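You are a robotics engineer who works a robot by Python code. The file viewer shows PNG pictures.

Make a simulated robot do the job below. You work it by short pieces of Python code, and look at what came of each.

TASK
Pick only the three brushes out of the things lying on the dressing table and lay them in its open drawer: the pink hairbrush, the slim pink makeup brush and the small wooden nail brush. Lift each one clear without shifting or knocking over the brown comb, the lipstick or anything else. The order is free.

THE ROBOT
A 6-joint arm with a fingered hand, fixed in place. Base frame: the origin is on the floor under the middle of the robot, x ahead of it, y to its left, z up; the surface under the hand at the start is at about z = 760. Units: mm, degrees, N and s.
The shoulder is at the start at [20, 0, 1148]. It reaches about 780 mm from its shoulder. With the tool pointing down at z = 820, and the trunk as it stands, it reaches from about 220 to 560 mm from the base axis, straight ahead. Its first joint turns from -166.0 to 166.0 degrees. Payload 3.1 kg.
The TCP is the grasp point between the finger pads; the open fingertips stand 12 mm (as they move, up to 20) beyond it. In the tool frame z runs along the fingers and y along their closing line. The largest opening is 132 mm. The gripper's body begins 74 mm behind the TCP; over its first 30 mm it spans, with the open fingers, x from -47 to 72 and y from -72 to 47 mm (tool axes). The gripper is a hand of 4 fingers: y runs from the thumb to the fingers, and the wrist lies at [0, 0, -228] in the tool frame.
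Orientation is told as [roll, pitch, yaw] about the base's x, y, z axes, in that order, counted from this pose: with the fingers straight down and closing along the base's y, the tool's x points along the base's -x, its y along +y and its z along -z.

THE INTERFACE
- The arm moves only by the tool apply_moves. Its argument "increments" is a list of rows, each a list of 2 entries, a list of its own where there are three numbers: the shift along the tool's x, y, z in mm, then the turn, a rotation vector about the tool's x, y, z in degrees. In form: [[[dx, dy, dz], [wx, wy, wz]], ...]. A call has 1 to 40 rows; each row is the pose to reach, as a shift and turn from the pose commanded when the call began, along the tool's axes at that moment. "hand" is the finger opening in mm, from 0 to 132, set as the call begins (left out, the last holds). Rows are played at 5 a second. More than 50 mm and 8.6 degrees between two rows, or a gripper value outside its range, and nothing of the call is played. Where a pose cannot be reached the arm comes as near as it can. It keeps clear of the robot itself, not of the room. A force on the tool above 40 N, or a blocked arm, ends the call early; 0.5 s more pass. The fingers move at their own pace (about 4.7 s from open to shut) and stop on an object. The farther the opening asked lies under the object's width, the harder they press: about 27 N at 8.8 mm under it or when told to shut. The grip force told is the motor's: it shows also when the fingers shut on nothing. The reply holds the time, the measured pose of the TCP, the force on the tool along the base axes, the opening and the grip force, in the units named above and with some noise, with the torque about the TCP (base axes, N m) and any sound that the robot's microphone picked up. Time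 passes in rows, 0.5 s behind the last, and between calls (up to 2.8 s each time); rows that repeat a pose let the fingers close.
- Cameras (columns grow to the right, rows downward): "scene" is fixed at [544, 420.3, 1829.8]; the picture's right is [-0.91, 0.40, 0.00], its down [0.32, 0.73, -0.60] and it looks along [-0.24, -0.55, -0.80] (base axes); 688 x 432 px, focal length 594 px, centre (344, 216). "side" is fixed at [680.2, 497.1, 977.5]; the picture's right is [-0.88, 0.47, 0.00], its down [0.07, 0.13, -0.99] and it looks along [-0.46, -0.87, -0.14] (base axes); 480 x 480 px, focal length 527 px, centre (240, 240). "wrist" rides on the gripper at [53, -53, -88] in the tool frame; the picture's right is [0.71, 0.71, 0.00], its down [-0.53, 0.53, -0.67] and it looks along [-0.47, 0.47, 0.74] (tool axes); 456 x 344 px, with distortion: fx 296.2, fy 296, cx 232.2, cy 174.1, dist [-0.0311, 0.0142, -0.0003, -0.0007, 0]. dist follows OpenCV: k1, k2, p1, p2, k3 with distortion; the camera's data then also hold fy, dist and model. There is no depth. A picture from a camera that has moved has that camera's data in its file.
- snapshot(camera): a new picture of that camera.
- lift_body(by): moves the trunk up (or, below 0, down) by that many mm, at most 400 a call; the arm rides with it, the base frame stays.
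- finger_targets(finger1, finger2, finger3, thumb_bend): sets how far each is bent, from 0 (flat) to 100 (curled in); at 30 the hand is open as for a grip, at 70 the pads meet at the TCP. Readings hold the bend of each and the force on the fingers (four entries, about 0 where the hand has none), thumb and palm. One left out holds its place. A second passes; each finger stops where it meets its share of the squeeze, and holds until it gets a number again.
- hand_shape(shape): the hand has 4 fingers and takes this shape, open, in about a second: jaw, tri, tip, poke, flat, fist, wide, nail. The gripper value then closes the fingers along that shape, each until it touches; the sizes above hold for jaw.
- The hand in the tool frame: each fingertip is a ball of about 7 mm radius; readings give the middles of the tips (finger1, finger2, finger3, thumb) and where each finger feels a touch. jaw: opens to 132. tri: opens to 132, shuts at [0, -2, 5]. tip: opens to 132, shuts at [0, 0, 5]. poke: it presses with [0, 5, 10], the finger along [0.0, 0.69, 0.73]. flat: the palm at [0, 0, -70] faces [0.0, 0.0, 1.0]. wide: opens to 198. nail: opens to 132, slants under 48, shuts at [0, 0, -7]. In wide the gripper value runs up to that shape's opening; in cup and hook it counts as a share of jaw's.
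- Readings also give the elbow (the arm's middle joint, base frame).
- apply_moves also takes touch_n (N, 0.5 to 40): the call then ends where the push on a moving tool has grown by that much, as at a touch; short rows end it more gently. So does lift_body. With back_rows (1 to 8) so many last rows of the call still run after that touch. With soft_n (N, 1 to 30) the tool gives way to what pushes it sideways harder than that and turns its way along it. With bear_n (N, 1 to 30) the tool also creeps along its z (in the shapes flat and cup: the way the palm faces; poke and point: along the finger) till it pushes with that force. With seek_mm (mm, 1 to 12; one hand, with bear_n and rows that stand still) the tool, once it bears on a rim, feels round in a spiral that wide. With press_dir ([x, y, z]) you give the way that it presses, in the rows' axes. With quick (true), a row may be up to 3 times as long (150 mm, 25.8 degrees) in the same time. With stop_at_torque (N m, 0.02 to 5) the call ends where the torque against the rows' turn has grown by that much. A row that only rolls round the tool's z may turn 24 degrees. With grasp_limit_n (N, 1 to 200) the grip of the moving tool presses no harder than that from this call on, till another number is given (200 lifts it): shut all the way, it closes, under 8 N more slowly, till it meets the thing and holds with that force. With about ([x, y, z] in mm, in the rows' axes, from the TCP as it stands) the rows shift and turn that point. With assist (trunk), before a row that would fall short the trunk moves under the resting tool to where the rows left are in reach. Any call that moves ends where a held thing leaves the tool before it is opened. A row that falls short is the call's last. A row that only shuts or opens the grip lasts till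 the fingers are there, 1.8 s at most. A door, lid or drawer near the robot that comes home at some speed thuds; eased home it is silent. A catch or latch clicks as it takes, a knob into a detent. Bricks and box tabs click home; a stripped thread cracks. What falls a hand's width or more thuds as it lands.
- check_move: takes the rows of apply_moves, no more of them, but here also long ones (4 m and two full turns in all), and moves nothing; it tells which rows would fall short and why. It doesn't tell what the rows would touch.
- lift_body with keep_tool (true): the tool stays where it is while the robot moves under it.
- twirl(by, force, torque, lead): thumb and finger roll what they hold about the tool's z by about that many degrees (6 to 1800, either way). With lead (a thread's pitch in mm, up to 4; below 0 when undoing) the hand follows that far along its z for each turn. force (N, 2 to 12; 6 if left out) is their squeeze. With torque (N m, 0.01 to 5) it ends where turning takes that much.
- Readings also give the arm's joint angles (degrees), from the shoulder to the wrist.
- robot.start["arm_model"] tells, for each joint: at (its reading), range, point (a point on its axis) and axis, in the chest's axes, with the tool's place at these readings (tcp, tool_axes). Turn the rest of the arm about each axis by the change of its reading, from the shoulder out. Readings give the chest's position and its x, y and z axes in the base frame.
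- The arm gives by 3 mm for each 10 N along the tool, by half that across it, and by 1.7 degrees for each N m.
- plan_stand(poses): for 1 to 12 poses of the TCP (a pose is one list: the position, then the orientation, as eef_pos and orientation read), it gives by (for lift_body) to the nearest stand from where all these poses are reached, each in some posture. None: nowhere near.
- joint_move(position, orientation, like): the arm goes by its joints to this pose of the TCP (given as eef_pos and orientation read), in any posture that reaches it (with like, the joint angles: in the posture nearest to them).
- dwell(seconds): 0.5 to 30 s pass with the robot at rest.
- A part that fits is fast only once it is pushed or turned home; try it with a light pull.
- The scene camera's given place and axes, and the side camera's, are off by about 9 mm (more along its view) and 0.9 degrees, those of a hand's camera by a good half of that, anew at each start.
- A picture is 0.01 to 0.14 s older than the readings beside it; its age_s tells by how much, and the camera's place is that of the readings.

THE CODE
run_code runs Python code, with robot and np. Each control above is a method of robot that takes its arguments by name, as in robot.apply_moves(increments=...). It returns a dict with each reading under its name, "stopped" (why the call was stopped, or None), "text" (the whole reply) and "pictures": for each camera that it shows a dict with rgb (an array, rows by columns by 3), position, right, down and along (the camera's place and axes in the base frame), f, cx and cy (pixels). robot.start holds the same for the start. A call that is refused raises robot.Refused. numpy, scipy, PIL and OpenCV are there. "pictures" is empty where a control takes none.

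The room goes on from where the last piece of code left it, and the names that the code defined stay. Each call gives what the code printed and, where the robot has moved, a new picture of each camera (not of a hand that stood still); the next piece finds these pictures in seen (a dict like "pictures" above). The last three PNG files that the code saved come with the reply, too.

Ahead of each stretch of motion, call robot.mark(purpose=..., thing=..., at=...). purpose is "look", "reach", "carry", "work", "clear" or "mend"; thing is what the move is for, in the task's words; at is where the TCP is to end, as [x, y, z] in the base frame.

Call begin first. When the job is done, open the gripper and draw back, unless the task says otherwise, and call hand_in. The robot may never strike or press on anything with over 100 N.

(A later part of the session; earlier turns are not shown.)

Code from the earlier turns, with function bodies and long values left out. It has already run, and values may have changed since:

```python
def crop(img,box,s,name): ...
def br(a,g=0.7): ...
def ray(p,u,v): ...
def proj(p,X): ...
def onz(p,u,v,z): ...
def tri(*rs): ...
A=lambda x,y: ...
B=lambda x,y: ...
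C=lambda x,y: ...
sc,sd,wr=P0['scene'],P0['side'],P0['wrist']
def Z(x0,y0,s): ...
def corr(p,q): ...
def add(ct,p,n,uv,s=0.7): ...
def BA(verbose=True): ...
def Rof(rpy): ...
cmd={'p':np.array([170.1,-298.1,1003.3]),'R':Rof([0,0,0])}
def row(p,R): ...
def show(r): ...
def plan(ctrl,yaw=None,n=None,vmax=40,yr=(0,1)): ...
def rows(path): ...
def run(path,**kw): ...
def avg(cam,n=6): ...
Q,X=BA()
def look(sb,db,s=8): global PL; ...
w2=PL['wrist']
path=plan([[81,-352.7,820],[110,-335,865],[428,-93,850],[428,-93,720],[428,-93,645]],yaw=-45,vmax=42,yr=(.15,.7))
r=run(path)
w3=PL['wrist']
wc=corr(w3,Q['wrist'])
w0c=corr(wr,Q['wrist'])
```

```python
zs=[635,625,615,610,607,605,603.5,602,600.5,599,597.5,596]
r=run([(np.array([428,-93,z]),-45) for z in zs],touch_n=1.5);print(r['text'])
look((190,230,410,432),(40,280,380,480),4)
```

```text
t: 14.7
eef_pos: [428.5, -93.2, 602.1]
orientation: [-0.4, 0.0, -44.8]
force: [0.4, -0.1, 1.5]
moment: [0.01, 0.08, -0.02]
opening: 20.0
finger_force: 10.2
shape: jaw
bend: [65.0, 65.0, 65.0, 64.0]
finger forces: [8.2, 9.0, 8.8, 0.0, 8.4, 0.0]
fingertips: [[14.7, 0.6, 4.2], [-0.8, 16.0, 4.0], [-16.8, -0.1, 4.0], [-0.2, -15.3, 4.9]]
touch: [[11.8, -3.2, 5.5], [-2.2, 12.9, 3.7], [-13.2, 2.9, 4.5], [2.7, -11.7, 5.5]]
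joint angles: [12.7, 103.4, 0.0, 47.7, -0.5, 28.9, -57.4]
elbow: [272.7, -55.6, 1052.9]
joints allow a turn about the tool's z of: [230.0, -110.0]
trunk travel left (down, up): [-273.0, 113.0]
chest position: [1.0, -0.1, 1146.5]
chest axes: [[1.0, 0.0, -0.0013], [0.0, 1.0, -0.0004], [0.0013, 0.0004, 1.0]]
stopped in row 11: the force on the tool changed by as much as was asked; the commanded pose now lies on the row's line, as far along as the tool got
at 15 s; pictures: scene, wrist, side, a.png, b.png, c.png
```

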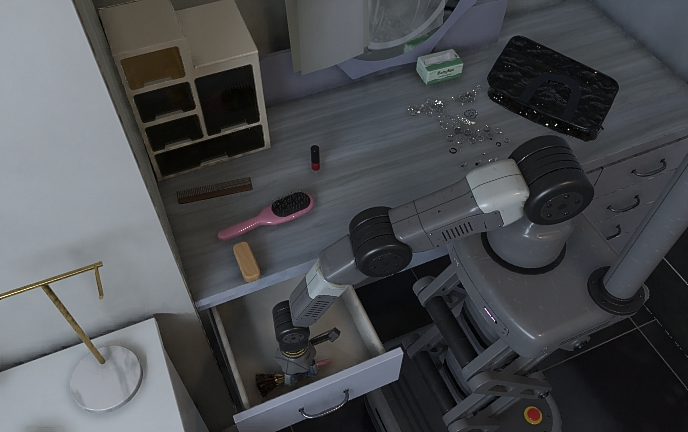

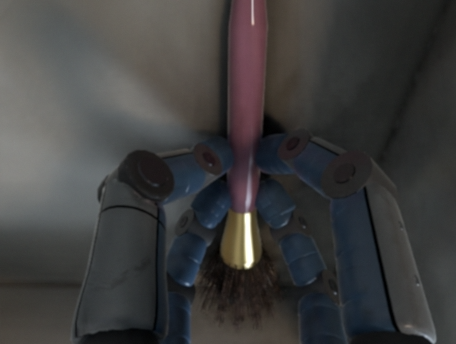

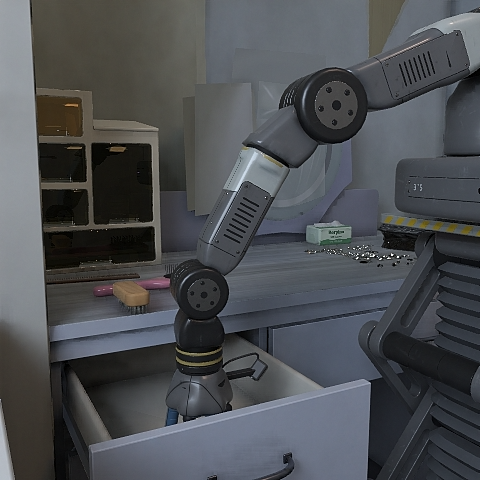

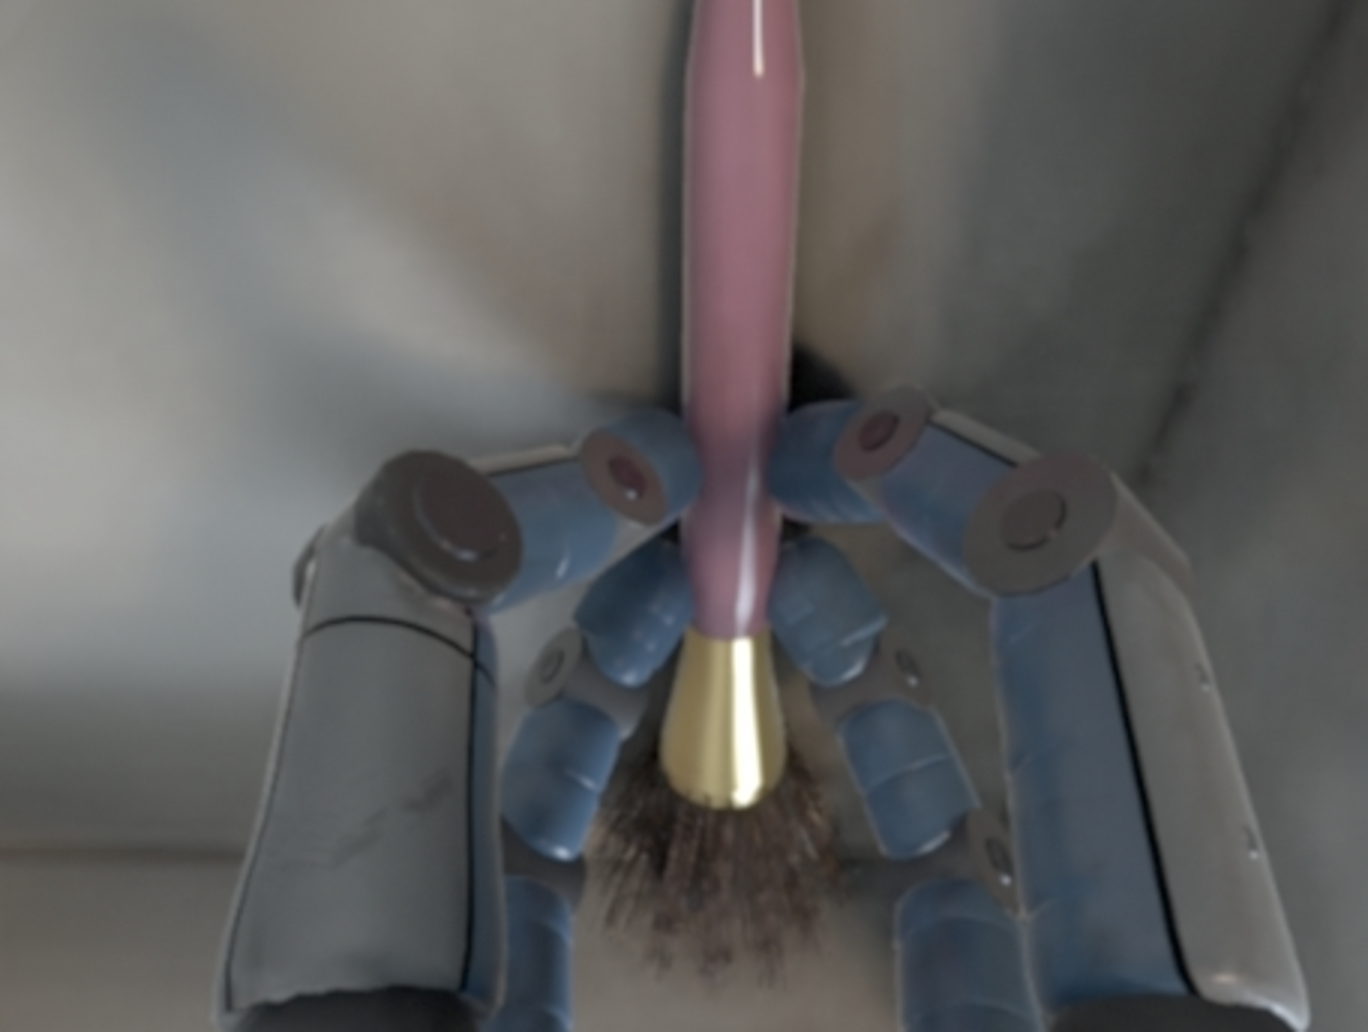

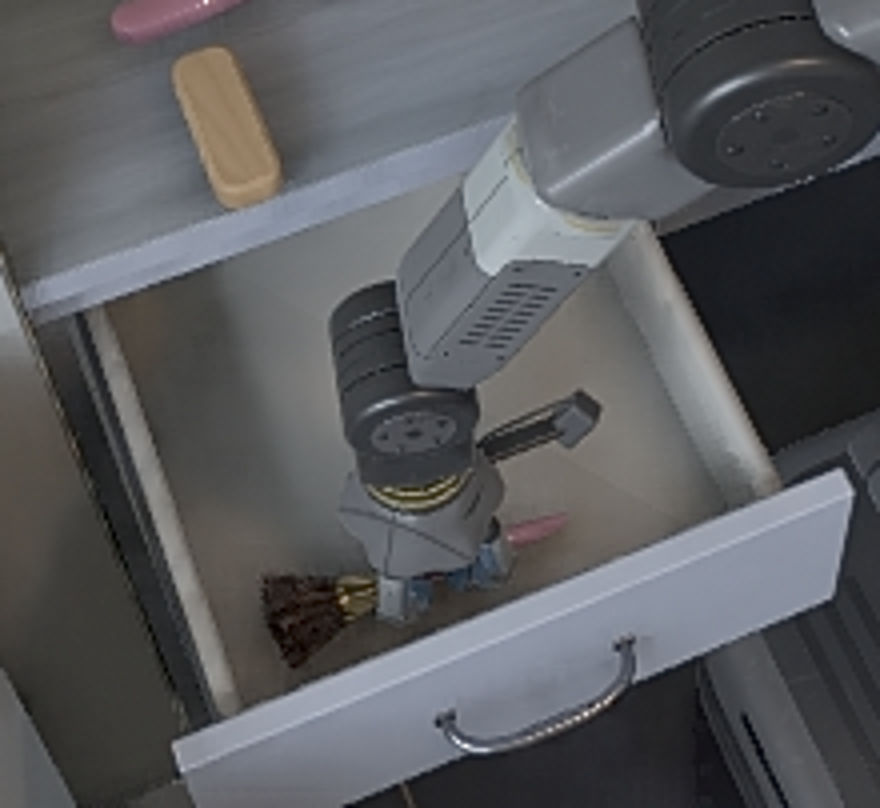

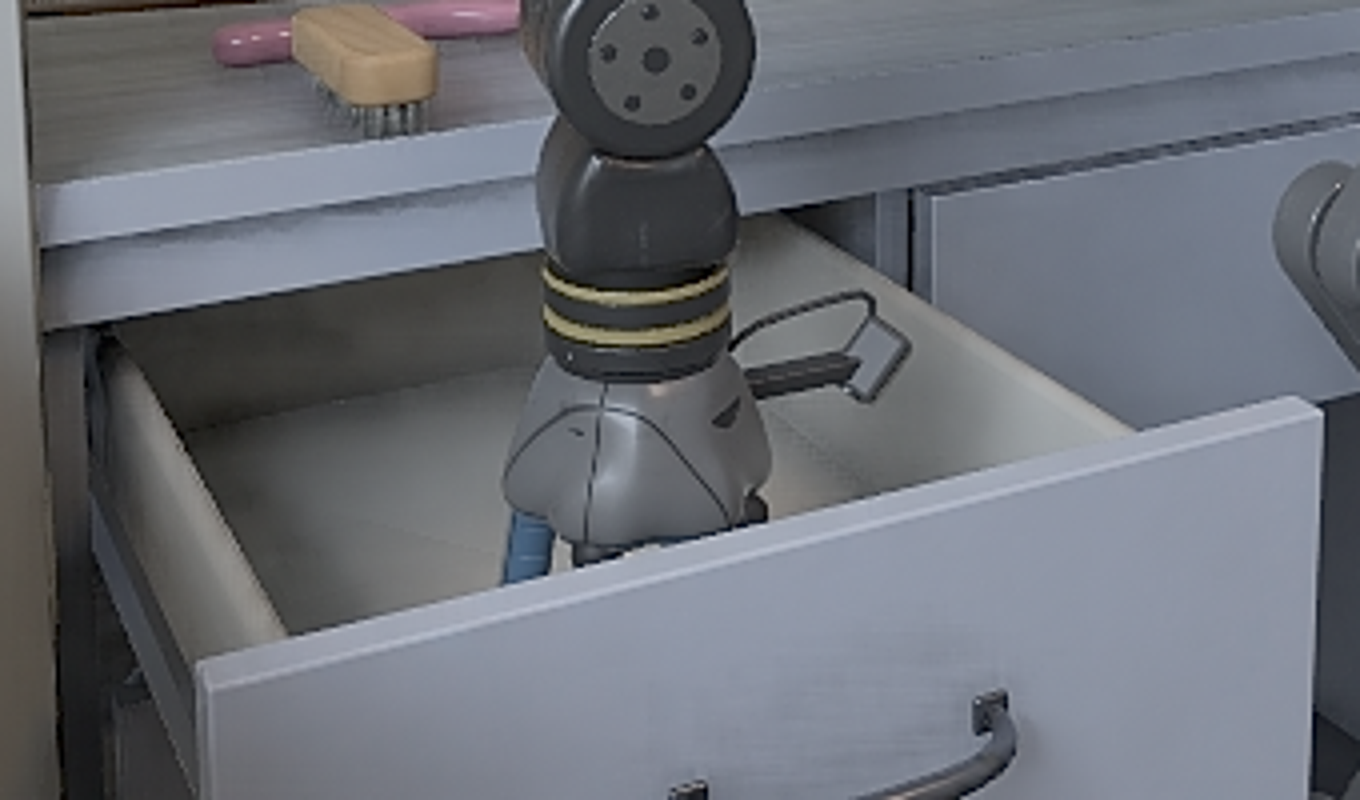

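```python
def setcmd(p,yaw): cmd['p']=np.array(p,float);cmd['yaw']=yaw;cmd['R']=Rof([0,0,yaw])
setcmd([428,-93,602],-45)
Q,X=BA(False);scc=corr(sc,Q['scene']);sdc=corr(sd,Q['side']);a=Z(205,175,10)
print('hairbrush outline',[onz(scc,*a(*u),770.5)[:2] for u in [(130,615),(250,512),(290,630),(400,462),(440,565),(510,420),(550,505),(610,320),(700,497),(1000,375),(1095,260)]])
robot.mark(purpose='clear',thing='slim pink makeup brush',at=[428,-93,602])
r=run([(cmd['p'],cmd['yaw'])],hand=38);print(r['opening'],r['finger forces'],r['force'],r['stopped'])
path=plan([[428,-93,720],[424,-105,860],[333,-330,865],[333,-391,850],[333,-391,828]],yaw=-42.5,vmax=45,yr=(.3,.9))
t=robot.check_move(increments=rows(path+[(np.array([333,-391,775]),-42.5)]))['text'];print(len(path),t)
if r['opening']>32 and t.startswith('every'):
    robot.mark(purpose='reach',thing='pink hairbrush',at=[333,-391,776])
    r=run(path,hand=108);print(r['text'])
look((205,130,345,290),(85,190,245,330),7)
```

```text
hairbrush outline [array([ 492.3, -381.1]), array([ 460.1, -397.8]), array([ 461.4, -363.6]), array([ 425.5, -398. ]), array([ 426. , -367.5]), array([ 399.3, -399.7]), array([ 398.6, -373.6]), array([ 369.5, -418. ]), array([ 367.4, -362.7]), array([ 293.9, -368.6]), array([ 262. , -391.1])]
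41.3 [0.1, 0.1, 0.0, 0.0, 0.0, 0.1] [-0.3, -0.1, 0.0] None
19 every row is in reach
fingertips at the last pose, as now bent (base frame): [[314.0, -374.0, 770.0], [351.0, -372.0, 770.0], [352.0, -409.0, 770.0], [316.0, -410.0, 770.0]]
t: 20.0
eef_pos: [334.7, -391.9, 827.6]
orientation: [-0.1, 0.1, -42.9]
force: [0.2, 1.0, -0.3]
moment: [0.03, -0.02, 0.0]
opening: 106.0
finger_force: 0.0
shape: jaw
bend: [38.0, 38.0, 37.0, 38.0]
finger forces: [0.0, 0.1, 0.1, 0.1, 0.0, 0.1]
fingertips: [[60.7, 0.3, 5.3], [-0.3, 59.9, 5.6], [-59.4, -0.1, 5.5], [-0.2, -60.7, 5.0]]
joint angles: [51.2, 71.5, 0.0, 58.0, -0.2, 50.5, -98.3]
elbow: [190.8, -209.7, 1201.5]
joints allow a turn about the tool's z of: [270.0, -70.0]
trunk travel left (down, up): [-273.0, 113.0]
chest position: [0.0, -1.0, 1146.7]
chest axes: [[1.0, 0.0, -0.001], [0.0, 1.0, 0.0004], [0.001, -0.0004, 1.0]]
at 20 s; pictures: scene, wrist, side, a.png, b.png, c.png
```

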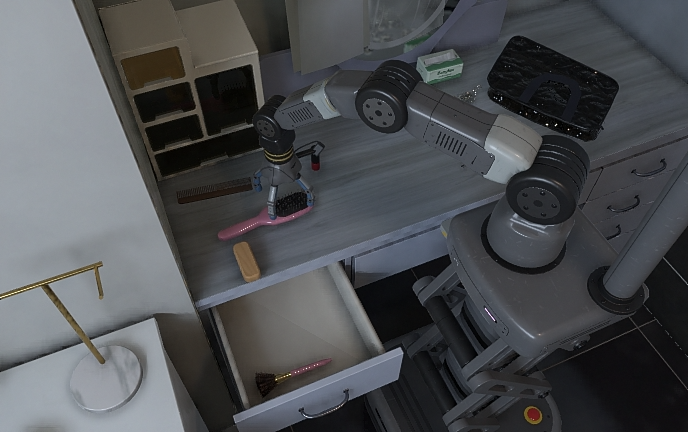

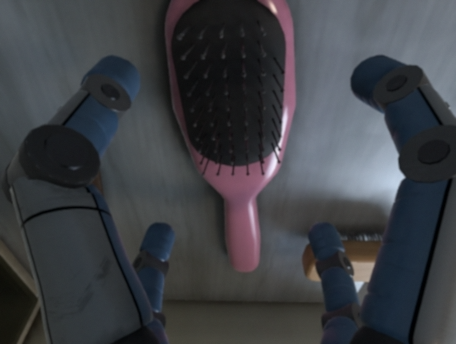

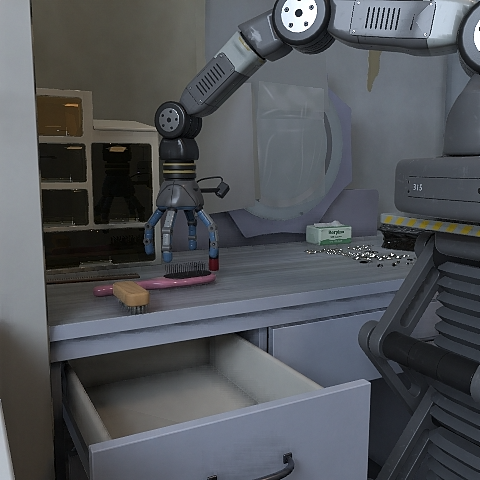

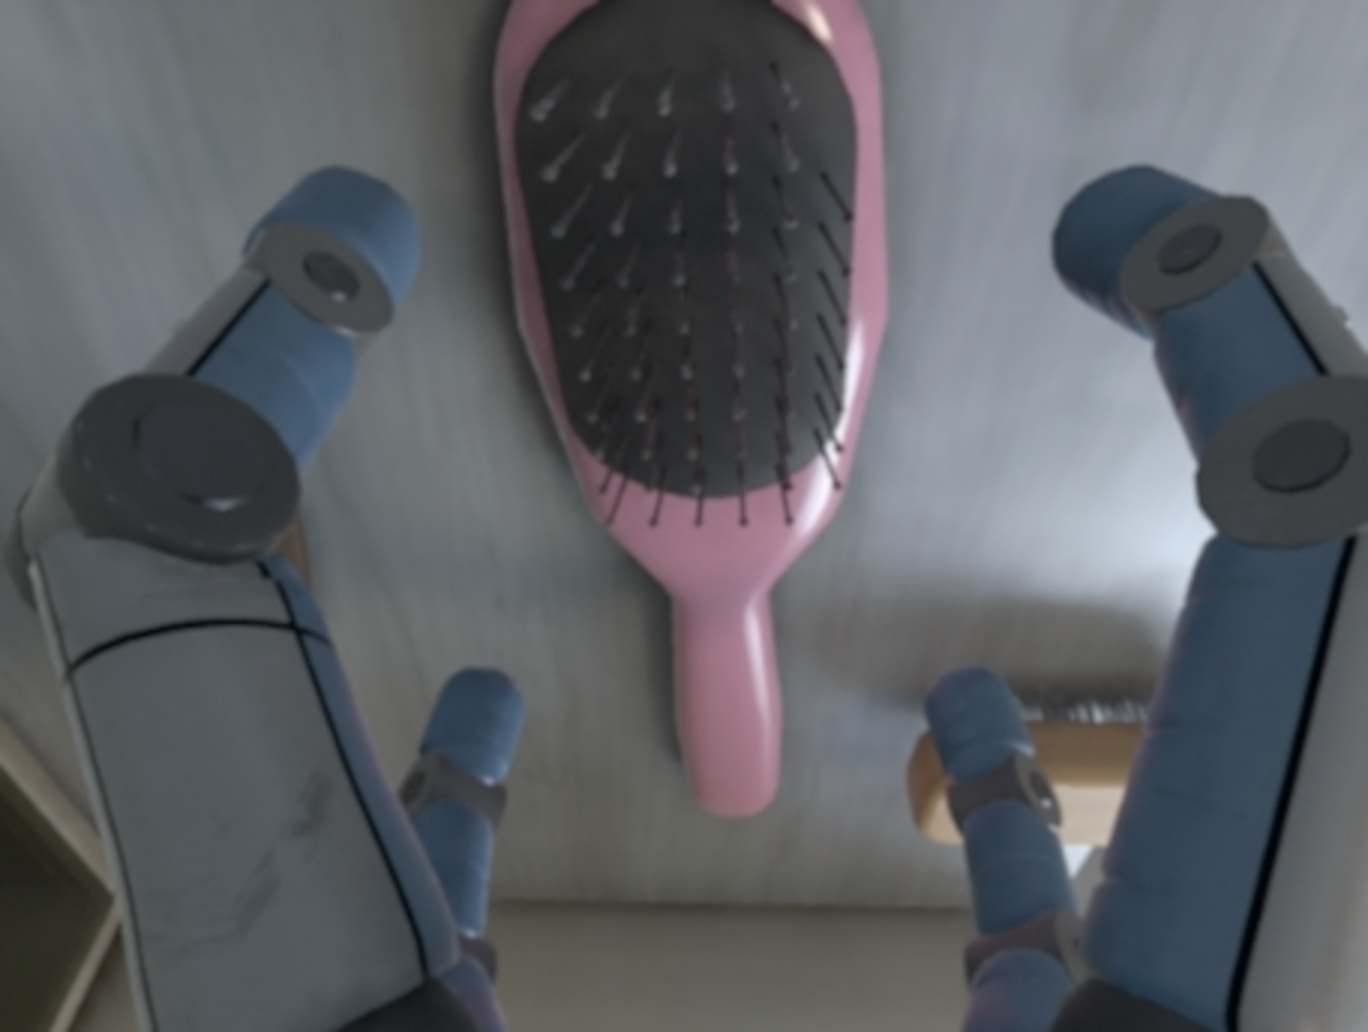

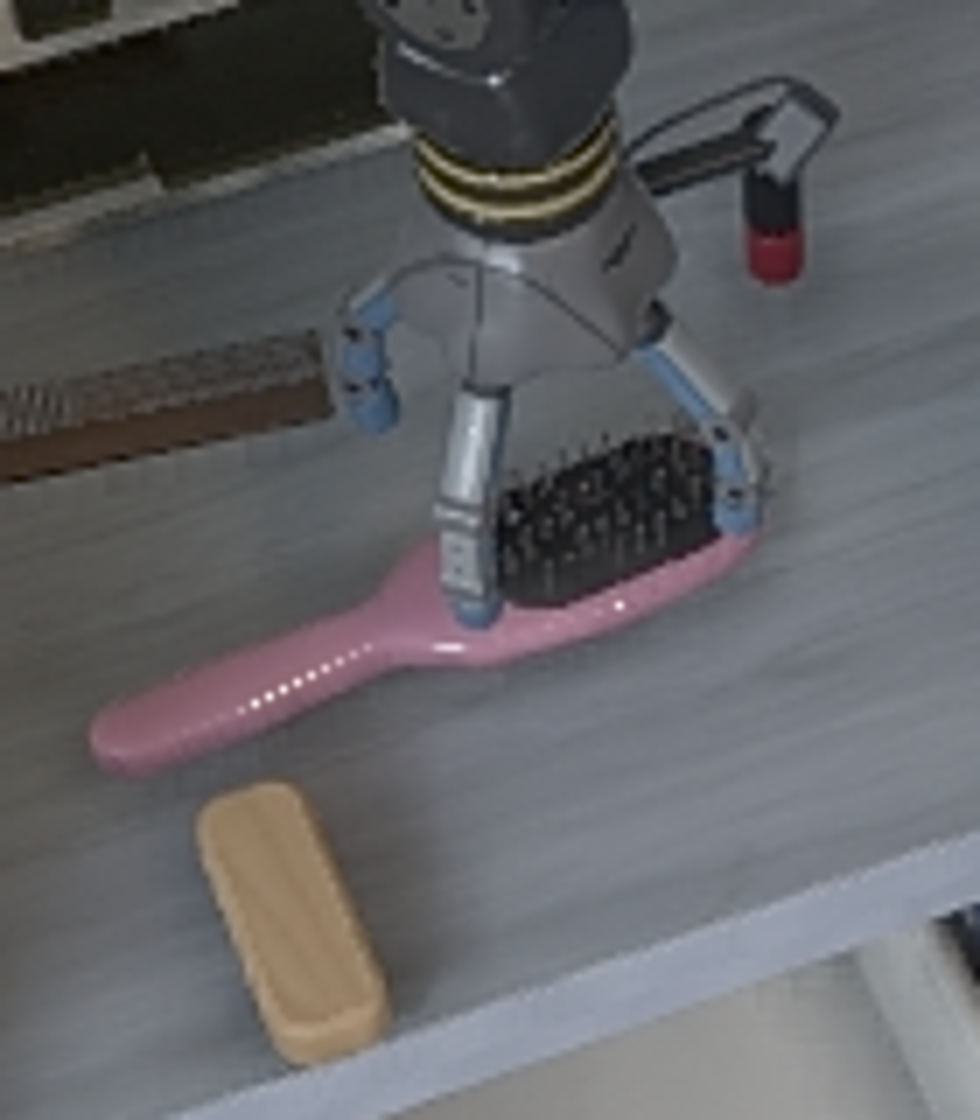

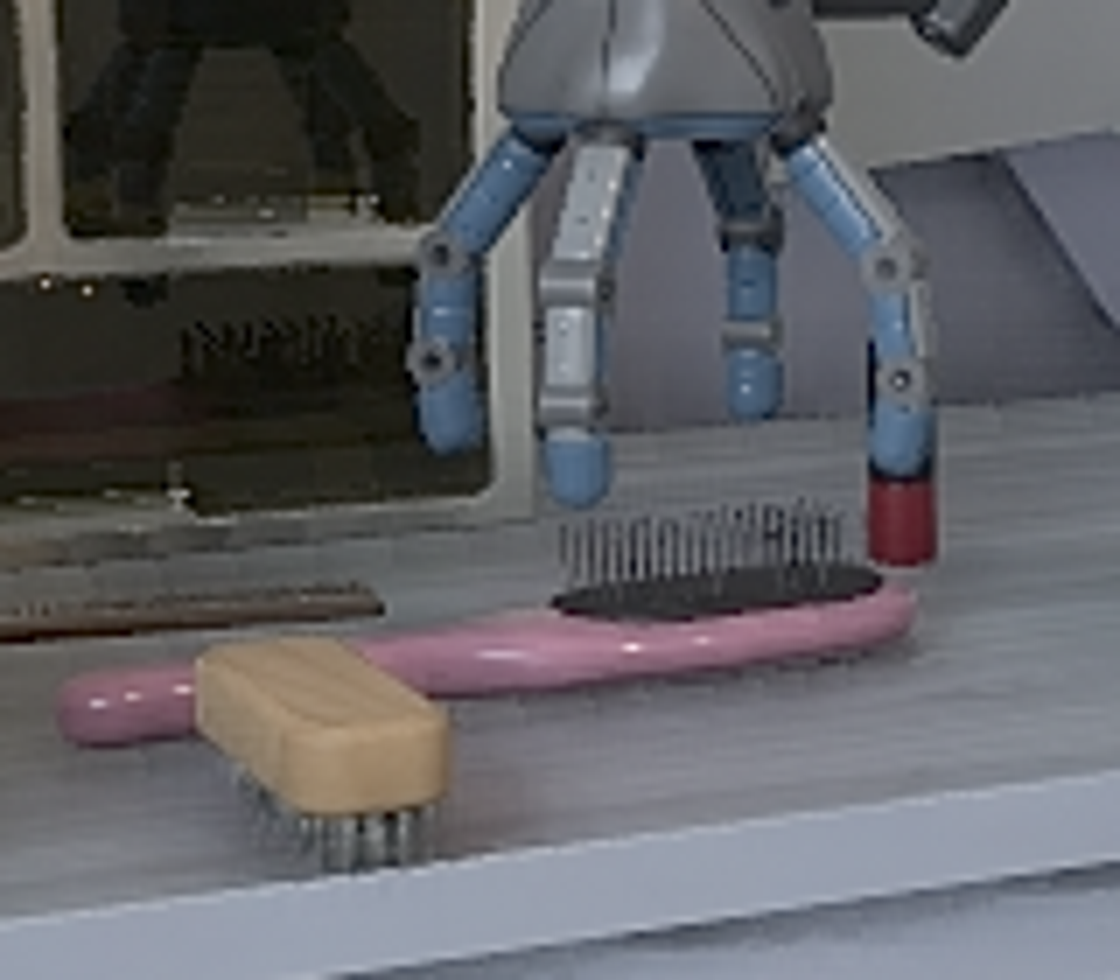

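```python
w4=PL['wrist'];print(w4['position'],cmd['p']+cmd['R']@[53,-53,-88])
tp=np.array(r['eef_pos']);Rm=Rof(r['orientation'])
ft=[tp+Rm@np.array(f) for f in [[60.3,0,5],[0,60,5],[-60,0,5],[0,-60.5,5]]]
b=Z(85,190,7);a=Z(205,130,7)
for i,uv in enumerate([(899,449),(578,481),(449,429),(754,397)]): add('side',sd,ft[i],b(*uv),.6)
for i,uv in enumerate([(736,514),(478,607),(375,413)]): add('scene',sc,ft[i],a(*uv),.6)
for i,uv in enumerate([(1128,238),(970,712),(482,712),(346,238)]): add('wrist',w4,ft[i],C(*uv),2.5)
Q,X=BA();wc=corr(w4,Q['wrist']);scc=corr(sc,Q['scene']);sdc=corr(sd,Q['side'])
for z in (769,772):
  for L,R_ in [((512,3),(857,3)),((495,70),(878,70)),((502,200),(885,200)),((519,320),(887,315)),((565,440),(860,440)),((607,525),(835,520)),((671,600),(771,598)),((678,710),(781,710)),((695,795),(776,795))]:
    l=onz(wc,*C(*L),z);rr=onz(wc,*C(*R_),z);print(z,(l+rr)/2,round(np.linalg.norm(l-rr),1))
def ony(p,u,v,y):
    o,d=ray(p,u,v); return o+d*(y-o[1])/d[1]
b=Z(85,230,10)
print([ony(sdc,*b(*u),-364) for u in [(800,500),(800,585),(950,488),(950,562),(1150,468),(1150,535)]])
```

```text
[ 260.2 -393.5  915.8] [ 258.1 -394.3  916. ]
cost 37.76368508795311 161 table z, edge y, slope [ 760.5 -248.5] 0.0004
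scene [-3.01, -0.35, -2.52, 0.46, 0.0, -0.46]
side [-3.0, -3.15, 4.32, 0.16, 0.07, -0.08]
wrist [-4.59, -6.66, -7.0, 0.04, -0.02, 0.06]
comb c [ 381.2 -488.7  763. ]
front L top inner [581.6 -17.  699.9]
front L top outer [582.6  -2.8 701. ]
front R top inner [225.8 -16.3 700.8]
front R top outer [226.9  -3.3 700.9]
lip bot [ 219.6 -493.6  760.5]
lip top [ 220.1 -492.8  828.2]
mk h [ 130.  -345.1  776.4]
mk j [  97.1 -350.6  773.3]
mk tip [   2.8 -363.8  766.7]
nb far [ 457.8 -331.4  793.5]
nb near [ 458.5 -242.8  793.2]
org [ 297.9 -601.   761.7]
769 [ 279.7 -399.3  769. ] 50.7
769 [ 288.8 -398.7  769. ] 58.9
769 [ 309.1 -397.   769. ] 64.6
769 [ 331.1 -394.5  769. ] 68.0
769 [ 359.  -391.4  769. ] 60.6
769 [ 381.6 -388.5  769. ] 50.7
769 [ 406.3 -387.1  769. ] 24.1
769 [ 450.3 -382.3  769. ] 28.3
769 [ 493.4 -377.8  769. ] 24.9
772 [ 279.1 -399.3  772. ] 49.7
772 [ 288.1 -398.7  772. ] 57.7
772 [ 308. -397.  772.] 63.2
772 [ 329.5 -394.6  772. ] 66.6
772 [ 356.8 -391.5  772. ] 59.4
772 [ 379.  -388.7  772. ] 49.7
772 [ 403.1 -387.3  772. ] 23.6
772 [ 446.2 -382.7  772. ] 27.7
772 [ 488.4 -378.3  772. ] 24.4
[array([ 374.8, -364. ,  781.5]), array([ 375.1, -364. ,  766.4]), array([ 346.9, -364. ,  780.8]), array([ 347.1, -364. ,  767.5]), array([ 308.4, -364. ,  780.6]), array([ 308.5, -364. ,  768.3])]
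at 20 s; pictures: none, as the robot has not moved
```

```python
robot.mark(purpose='reach',thing='pink hairbrush',at=[329.5,-394,775.7])
r=run(plan([[329.5,-394,805],[329.5,-394,775.7]],yaw=-39.1,n=5,yr=(0,.7)),hand=114);print(r['eef_pos'],r['orientation'],r['force'],r['stopped'],r['finger forces'])
if r['stopped'] is None and abs(r['force'][2])<3 and max(r['finger forces'])<1:
    r=run([(cmd['p'],cmd['yaw'])],hand=60,grasp_limit_n=14);print(r['text'])
look((205,130,345,290),(85,190,245,330),7)
```

```text
[330.6, -394.5, 775.6] [0.0, 0.3, -39.4] [-0.1, -0.3, -0.9] None [0.0, 0.1, 0.0, 0.1, 0.1, 0.1]
t: 22.9
eef_pos: [330.6, -394.4, 775.4]
orientation: [0.0, 0.3, -39.4]
force: [-1.3, 0.5, 0.5]
mean force: [-0.03, 0.08, -0.06]
moment: [0.01, 0.0, -0.03]
opening: 82.7
finger_force: 14.2
shape: jaw
bend: [46.0, 47.0, 45.0, 43.0]
finger forces: [12.1, 12.8, 13.5, 0.0, 11.2, 0.1]
fingertips: [[46.4, -0.6, 5.0], [0.1, 44.3, 4.7], [-47.9, -0.4, 5.9], [0.2, -52.0, 4.7]]
touch: [[42.8, -2.5, 5.7], [-2.1, 40.5, 5.4], [-45.4, 1.6, 4.5], [3.2, -49.8, 4.5]]
joint angles: [51.7, 81.0, 0.0, 50.5, -0.2, 48.7, -102.2]
elbow: [193.1, -217.3, 1156.4]
joints allow a turn about the tool's z of: [270.0, -70.0]
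trunk travel left (down, up): [-273.0, 113.0]
chest position: [0.0, -1.1, 1146.7]
chest axes: [[1.0, 0.0, -0.0011], [0.0, 1.0, 0.0005], [0.0011, -0.0005, 1.0]]
at 23 s; pictures: scene, wrist, side, a.png, b.png, c.png
```

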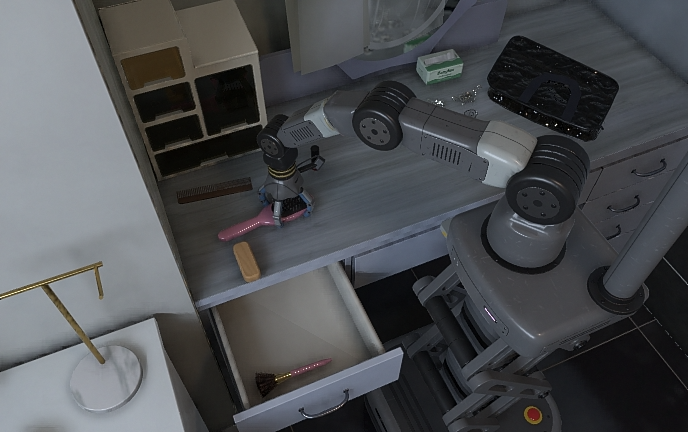

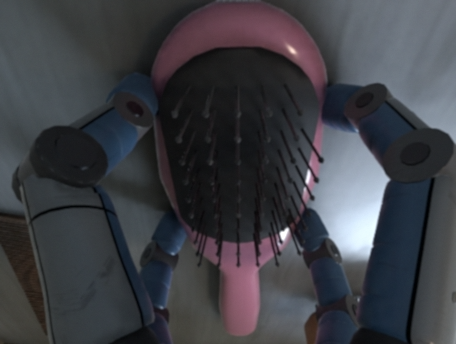

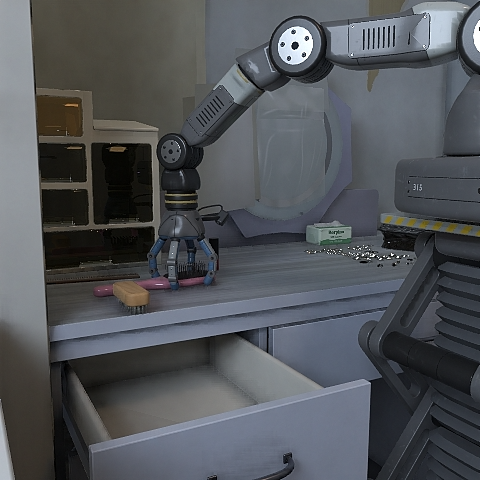

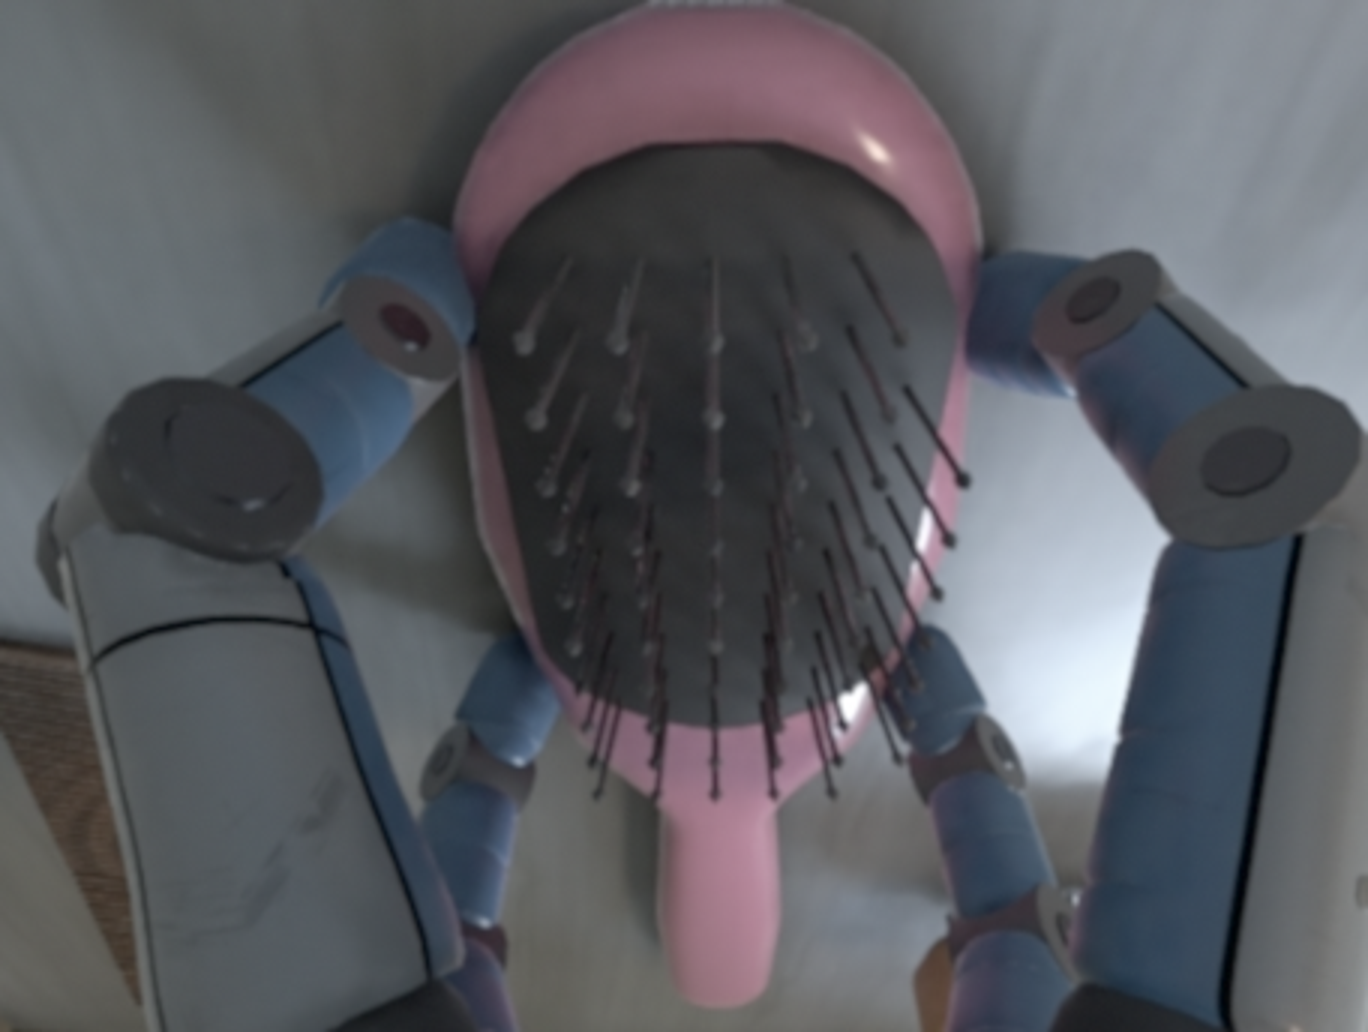

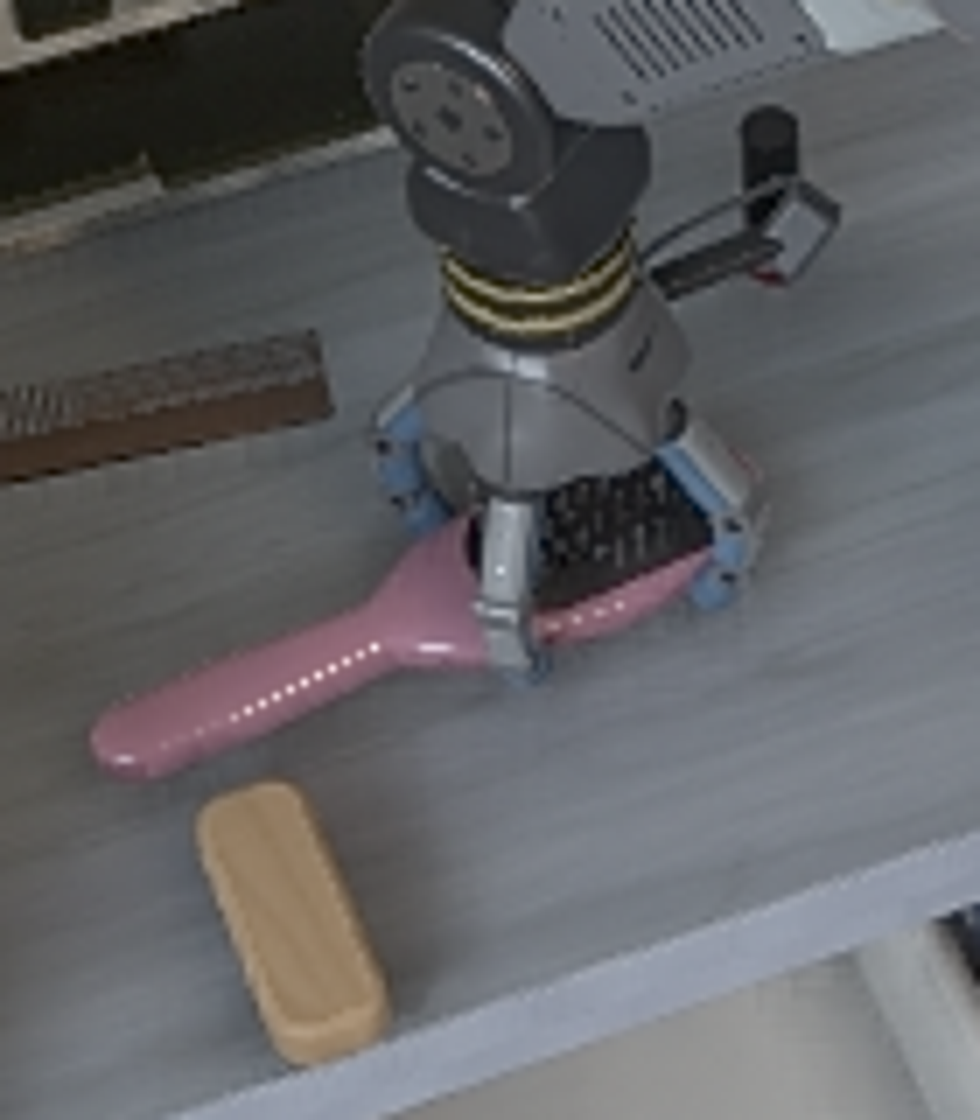

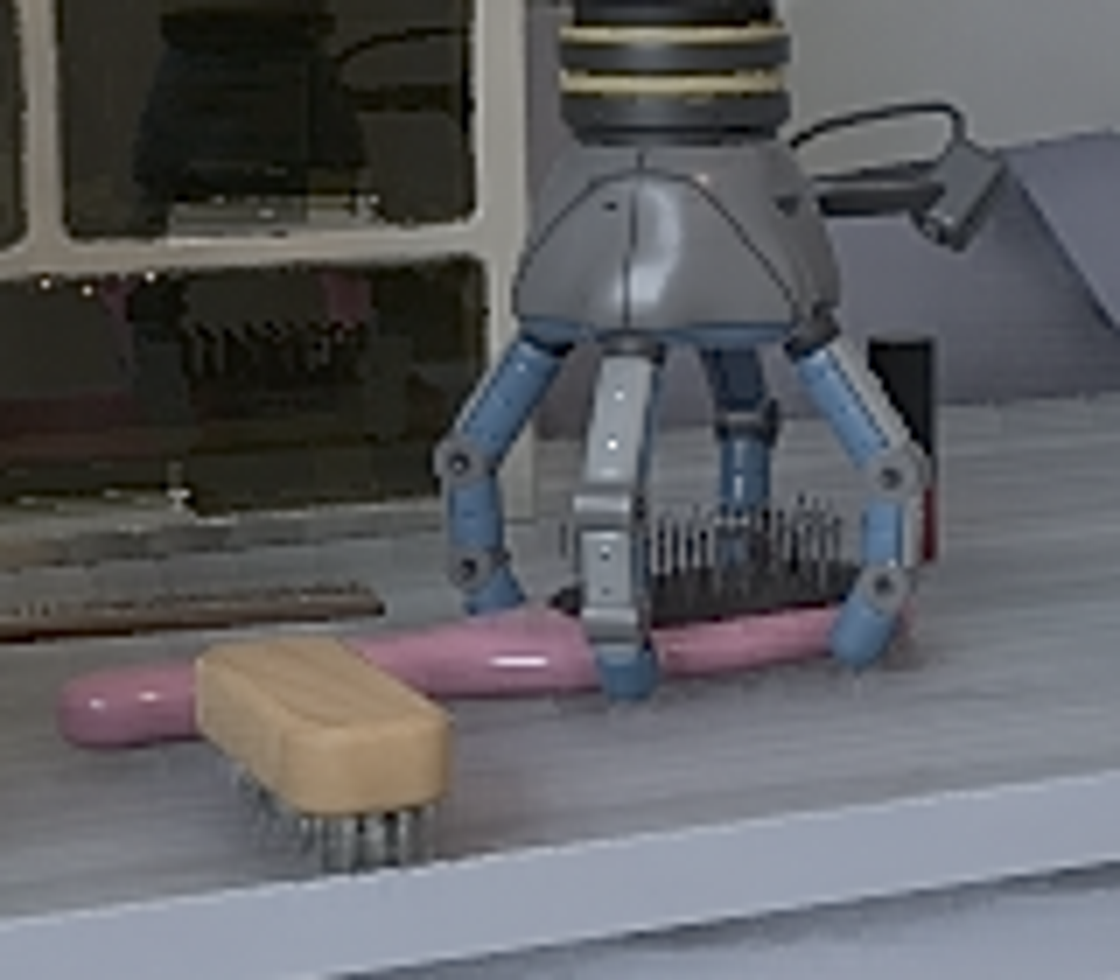

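```python
path=plan([[329.5,-394,835],[332,-375,878],[355,-195,878],[356,-178,820],[356,-178,700],[356,-179,622]],yaw=-45,vmax=38,yr=(.15,.55))
print(np.array([p for p,y in path]))
t=robot.check_move(increments=rows(path+[(np.array([356,-179,595]),-45)]))['text'];print(len(path),t)
if t.startswith('every'):
    robot.mark(purpose='carry',thing='pink hairbrush',at=[356,-179,601])
    r=run(path);print(r['text'])
look((190,230,410,432),(40,280,380,480),4)
```

```text
[[ 329.5 -394.   779.2]
 [ 329.5 -393.9  789. ]
 [ 329.6 -393.3  804.7]
 [ 329.8 -391.6  825.4]
 [ 330.4 -386.9  850.1]
 [ 333.  -367.3  869.2]
 [ 336.9 -336.3  875.6]
 [ 341.3 -302.3  877.8]
 [ 345.8 -266.6  877.7]
 [ 350.4 -230.   874.1]
 [ 354.6 -195.5  861.4]
 [ 355.8 -182.   828. ]
 [ 356.  -178.7  792.1]
 [ 356.  -178.   757.8]
 [ 356.  -178.1  725.9]
 [ 356.  -178.2  697. ]
 [ 356.  -178.4  671.8]
 [ 356.  -178.7  651. ]
 [ 356.  -178.8  635.3]
 [ 356.  -179.   625.5]
 [ 356.  -179.   622. ]]
21 every row is in reach
fingertips at the last pose, as now bent (base frame): [[324.0, -147.0, 590.0], [387.0, -148.0, 590.0], [390.0, -213.0, 590.0], [319.0, -216.0, 590.0]]
t: 27.6
eef_pos: [356.9, -178.8, 620.1]
orientation: [-0.1, 0.2, -45.0]
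force: [-0.2, -0.2, -0.7]
moment: [0.04, 0.02, 0.01]
opening: 82.5
finger_force: 14.8
shape: jaw
bend: [46.0, 47.0, 45.0, 43.0]
finger forces: [11.6, 13.9, 14.4, 0.0, 11.3, 0.0]
fingertips: [[46.4, -0.6, 5.0], [0.1, 44.3, 4.7], [-47.9, -0.4, 5.9], [0.2, -52.0, 4.7]]
touch: [[42.9, -1.9, 4.3], [-1.8, 41.2, 5.2], [-45.4, 1.8, 4.4], [2.3, -48.2, 4.3]]
joint angles: [28.0, 92.9, 0.0, 70.7, -0.1, 16.5, -72.9]
elbow: [259.4, -125.6, 1099.5]
joints allow a turn about the tool's z of: [240.0, -100.0]
trunk travel left (down, up): [-273.0, 113.0]
chest position: [0.2, -0.5, 1146.7]
chest axes: [[1.0, 0.0, -0.0013], [0.0, 1.0, 0.0], [0.0013, 0.0, 1.0]]
at 28 s; pictures: scene, wrist, side, a.png, b.png, c.png
```

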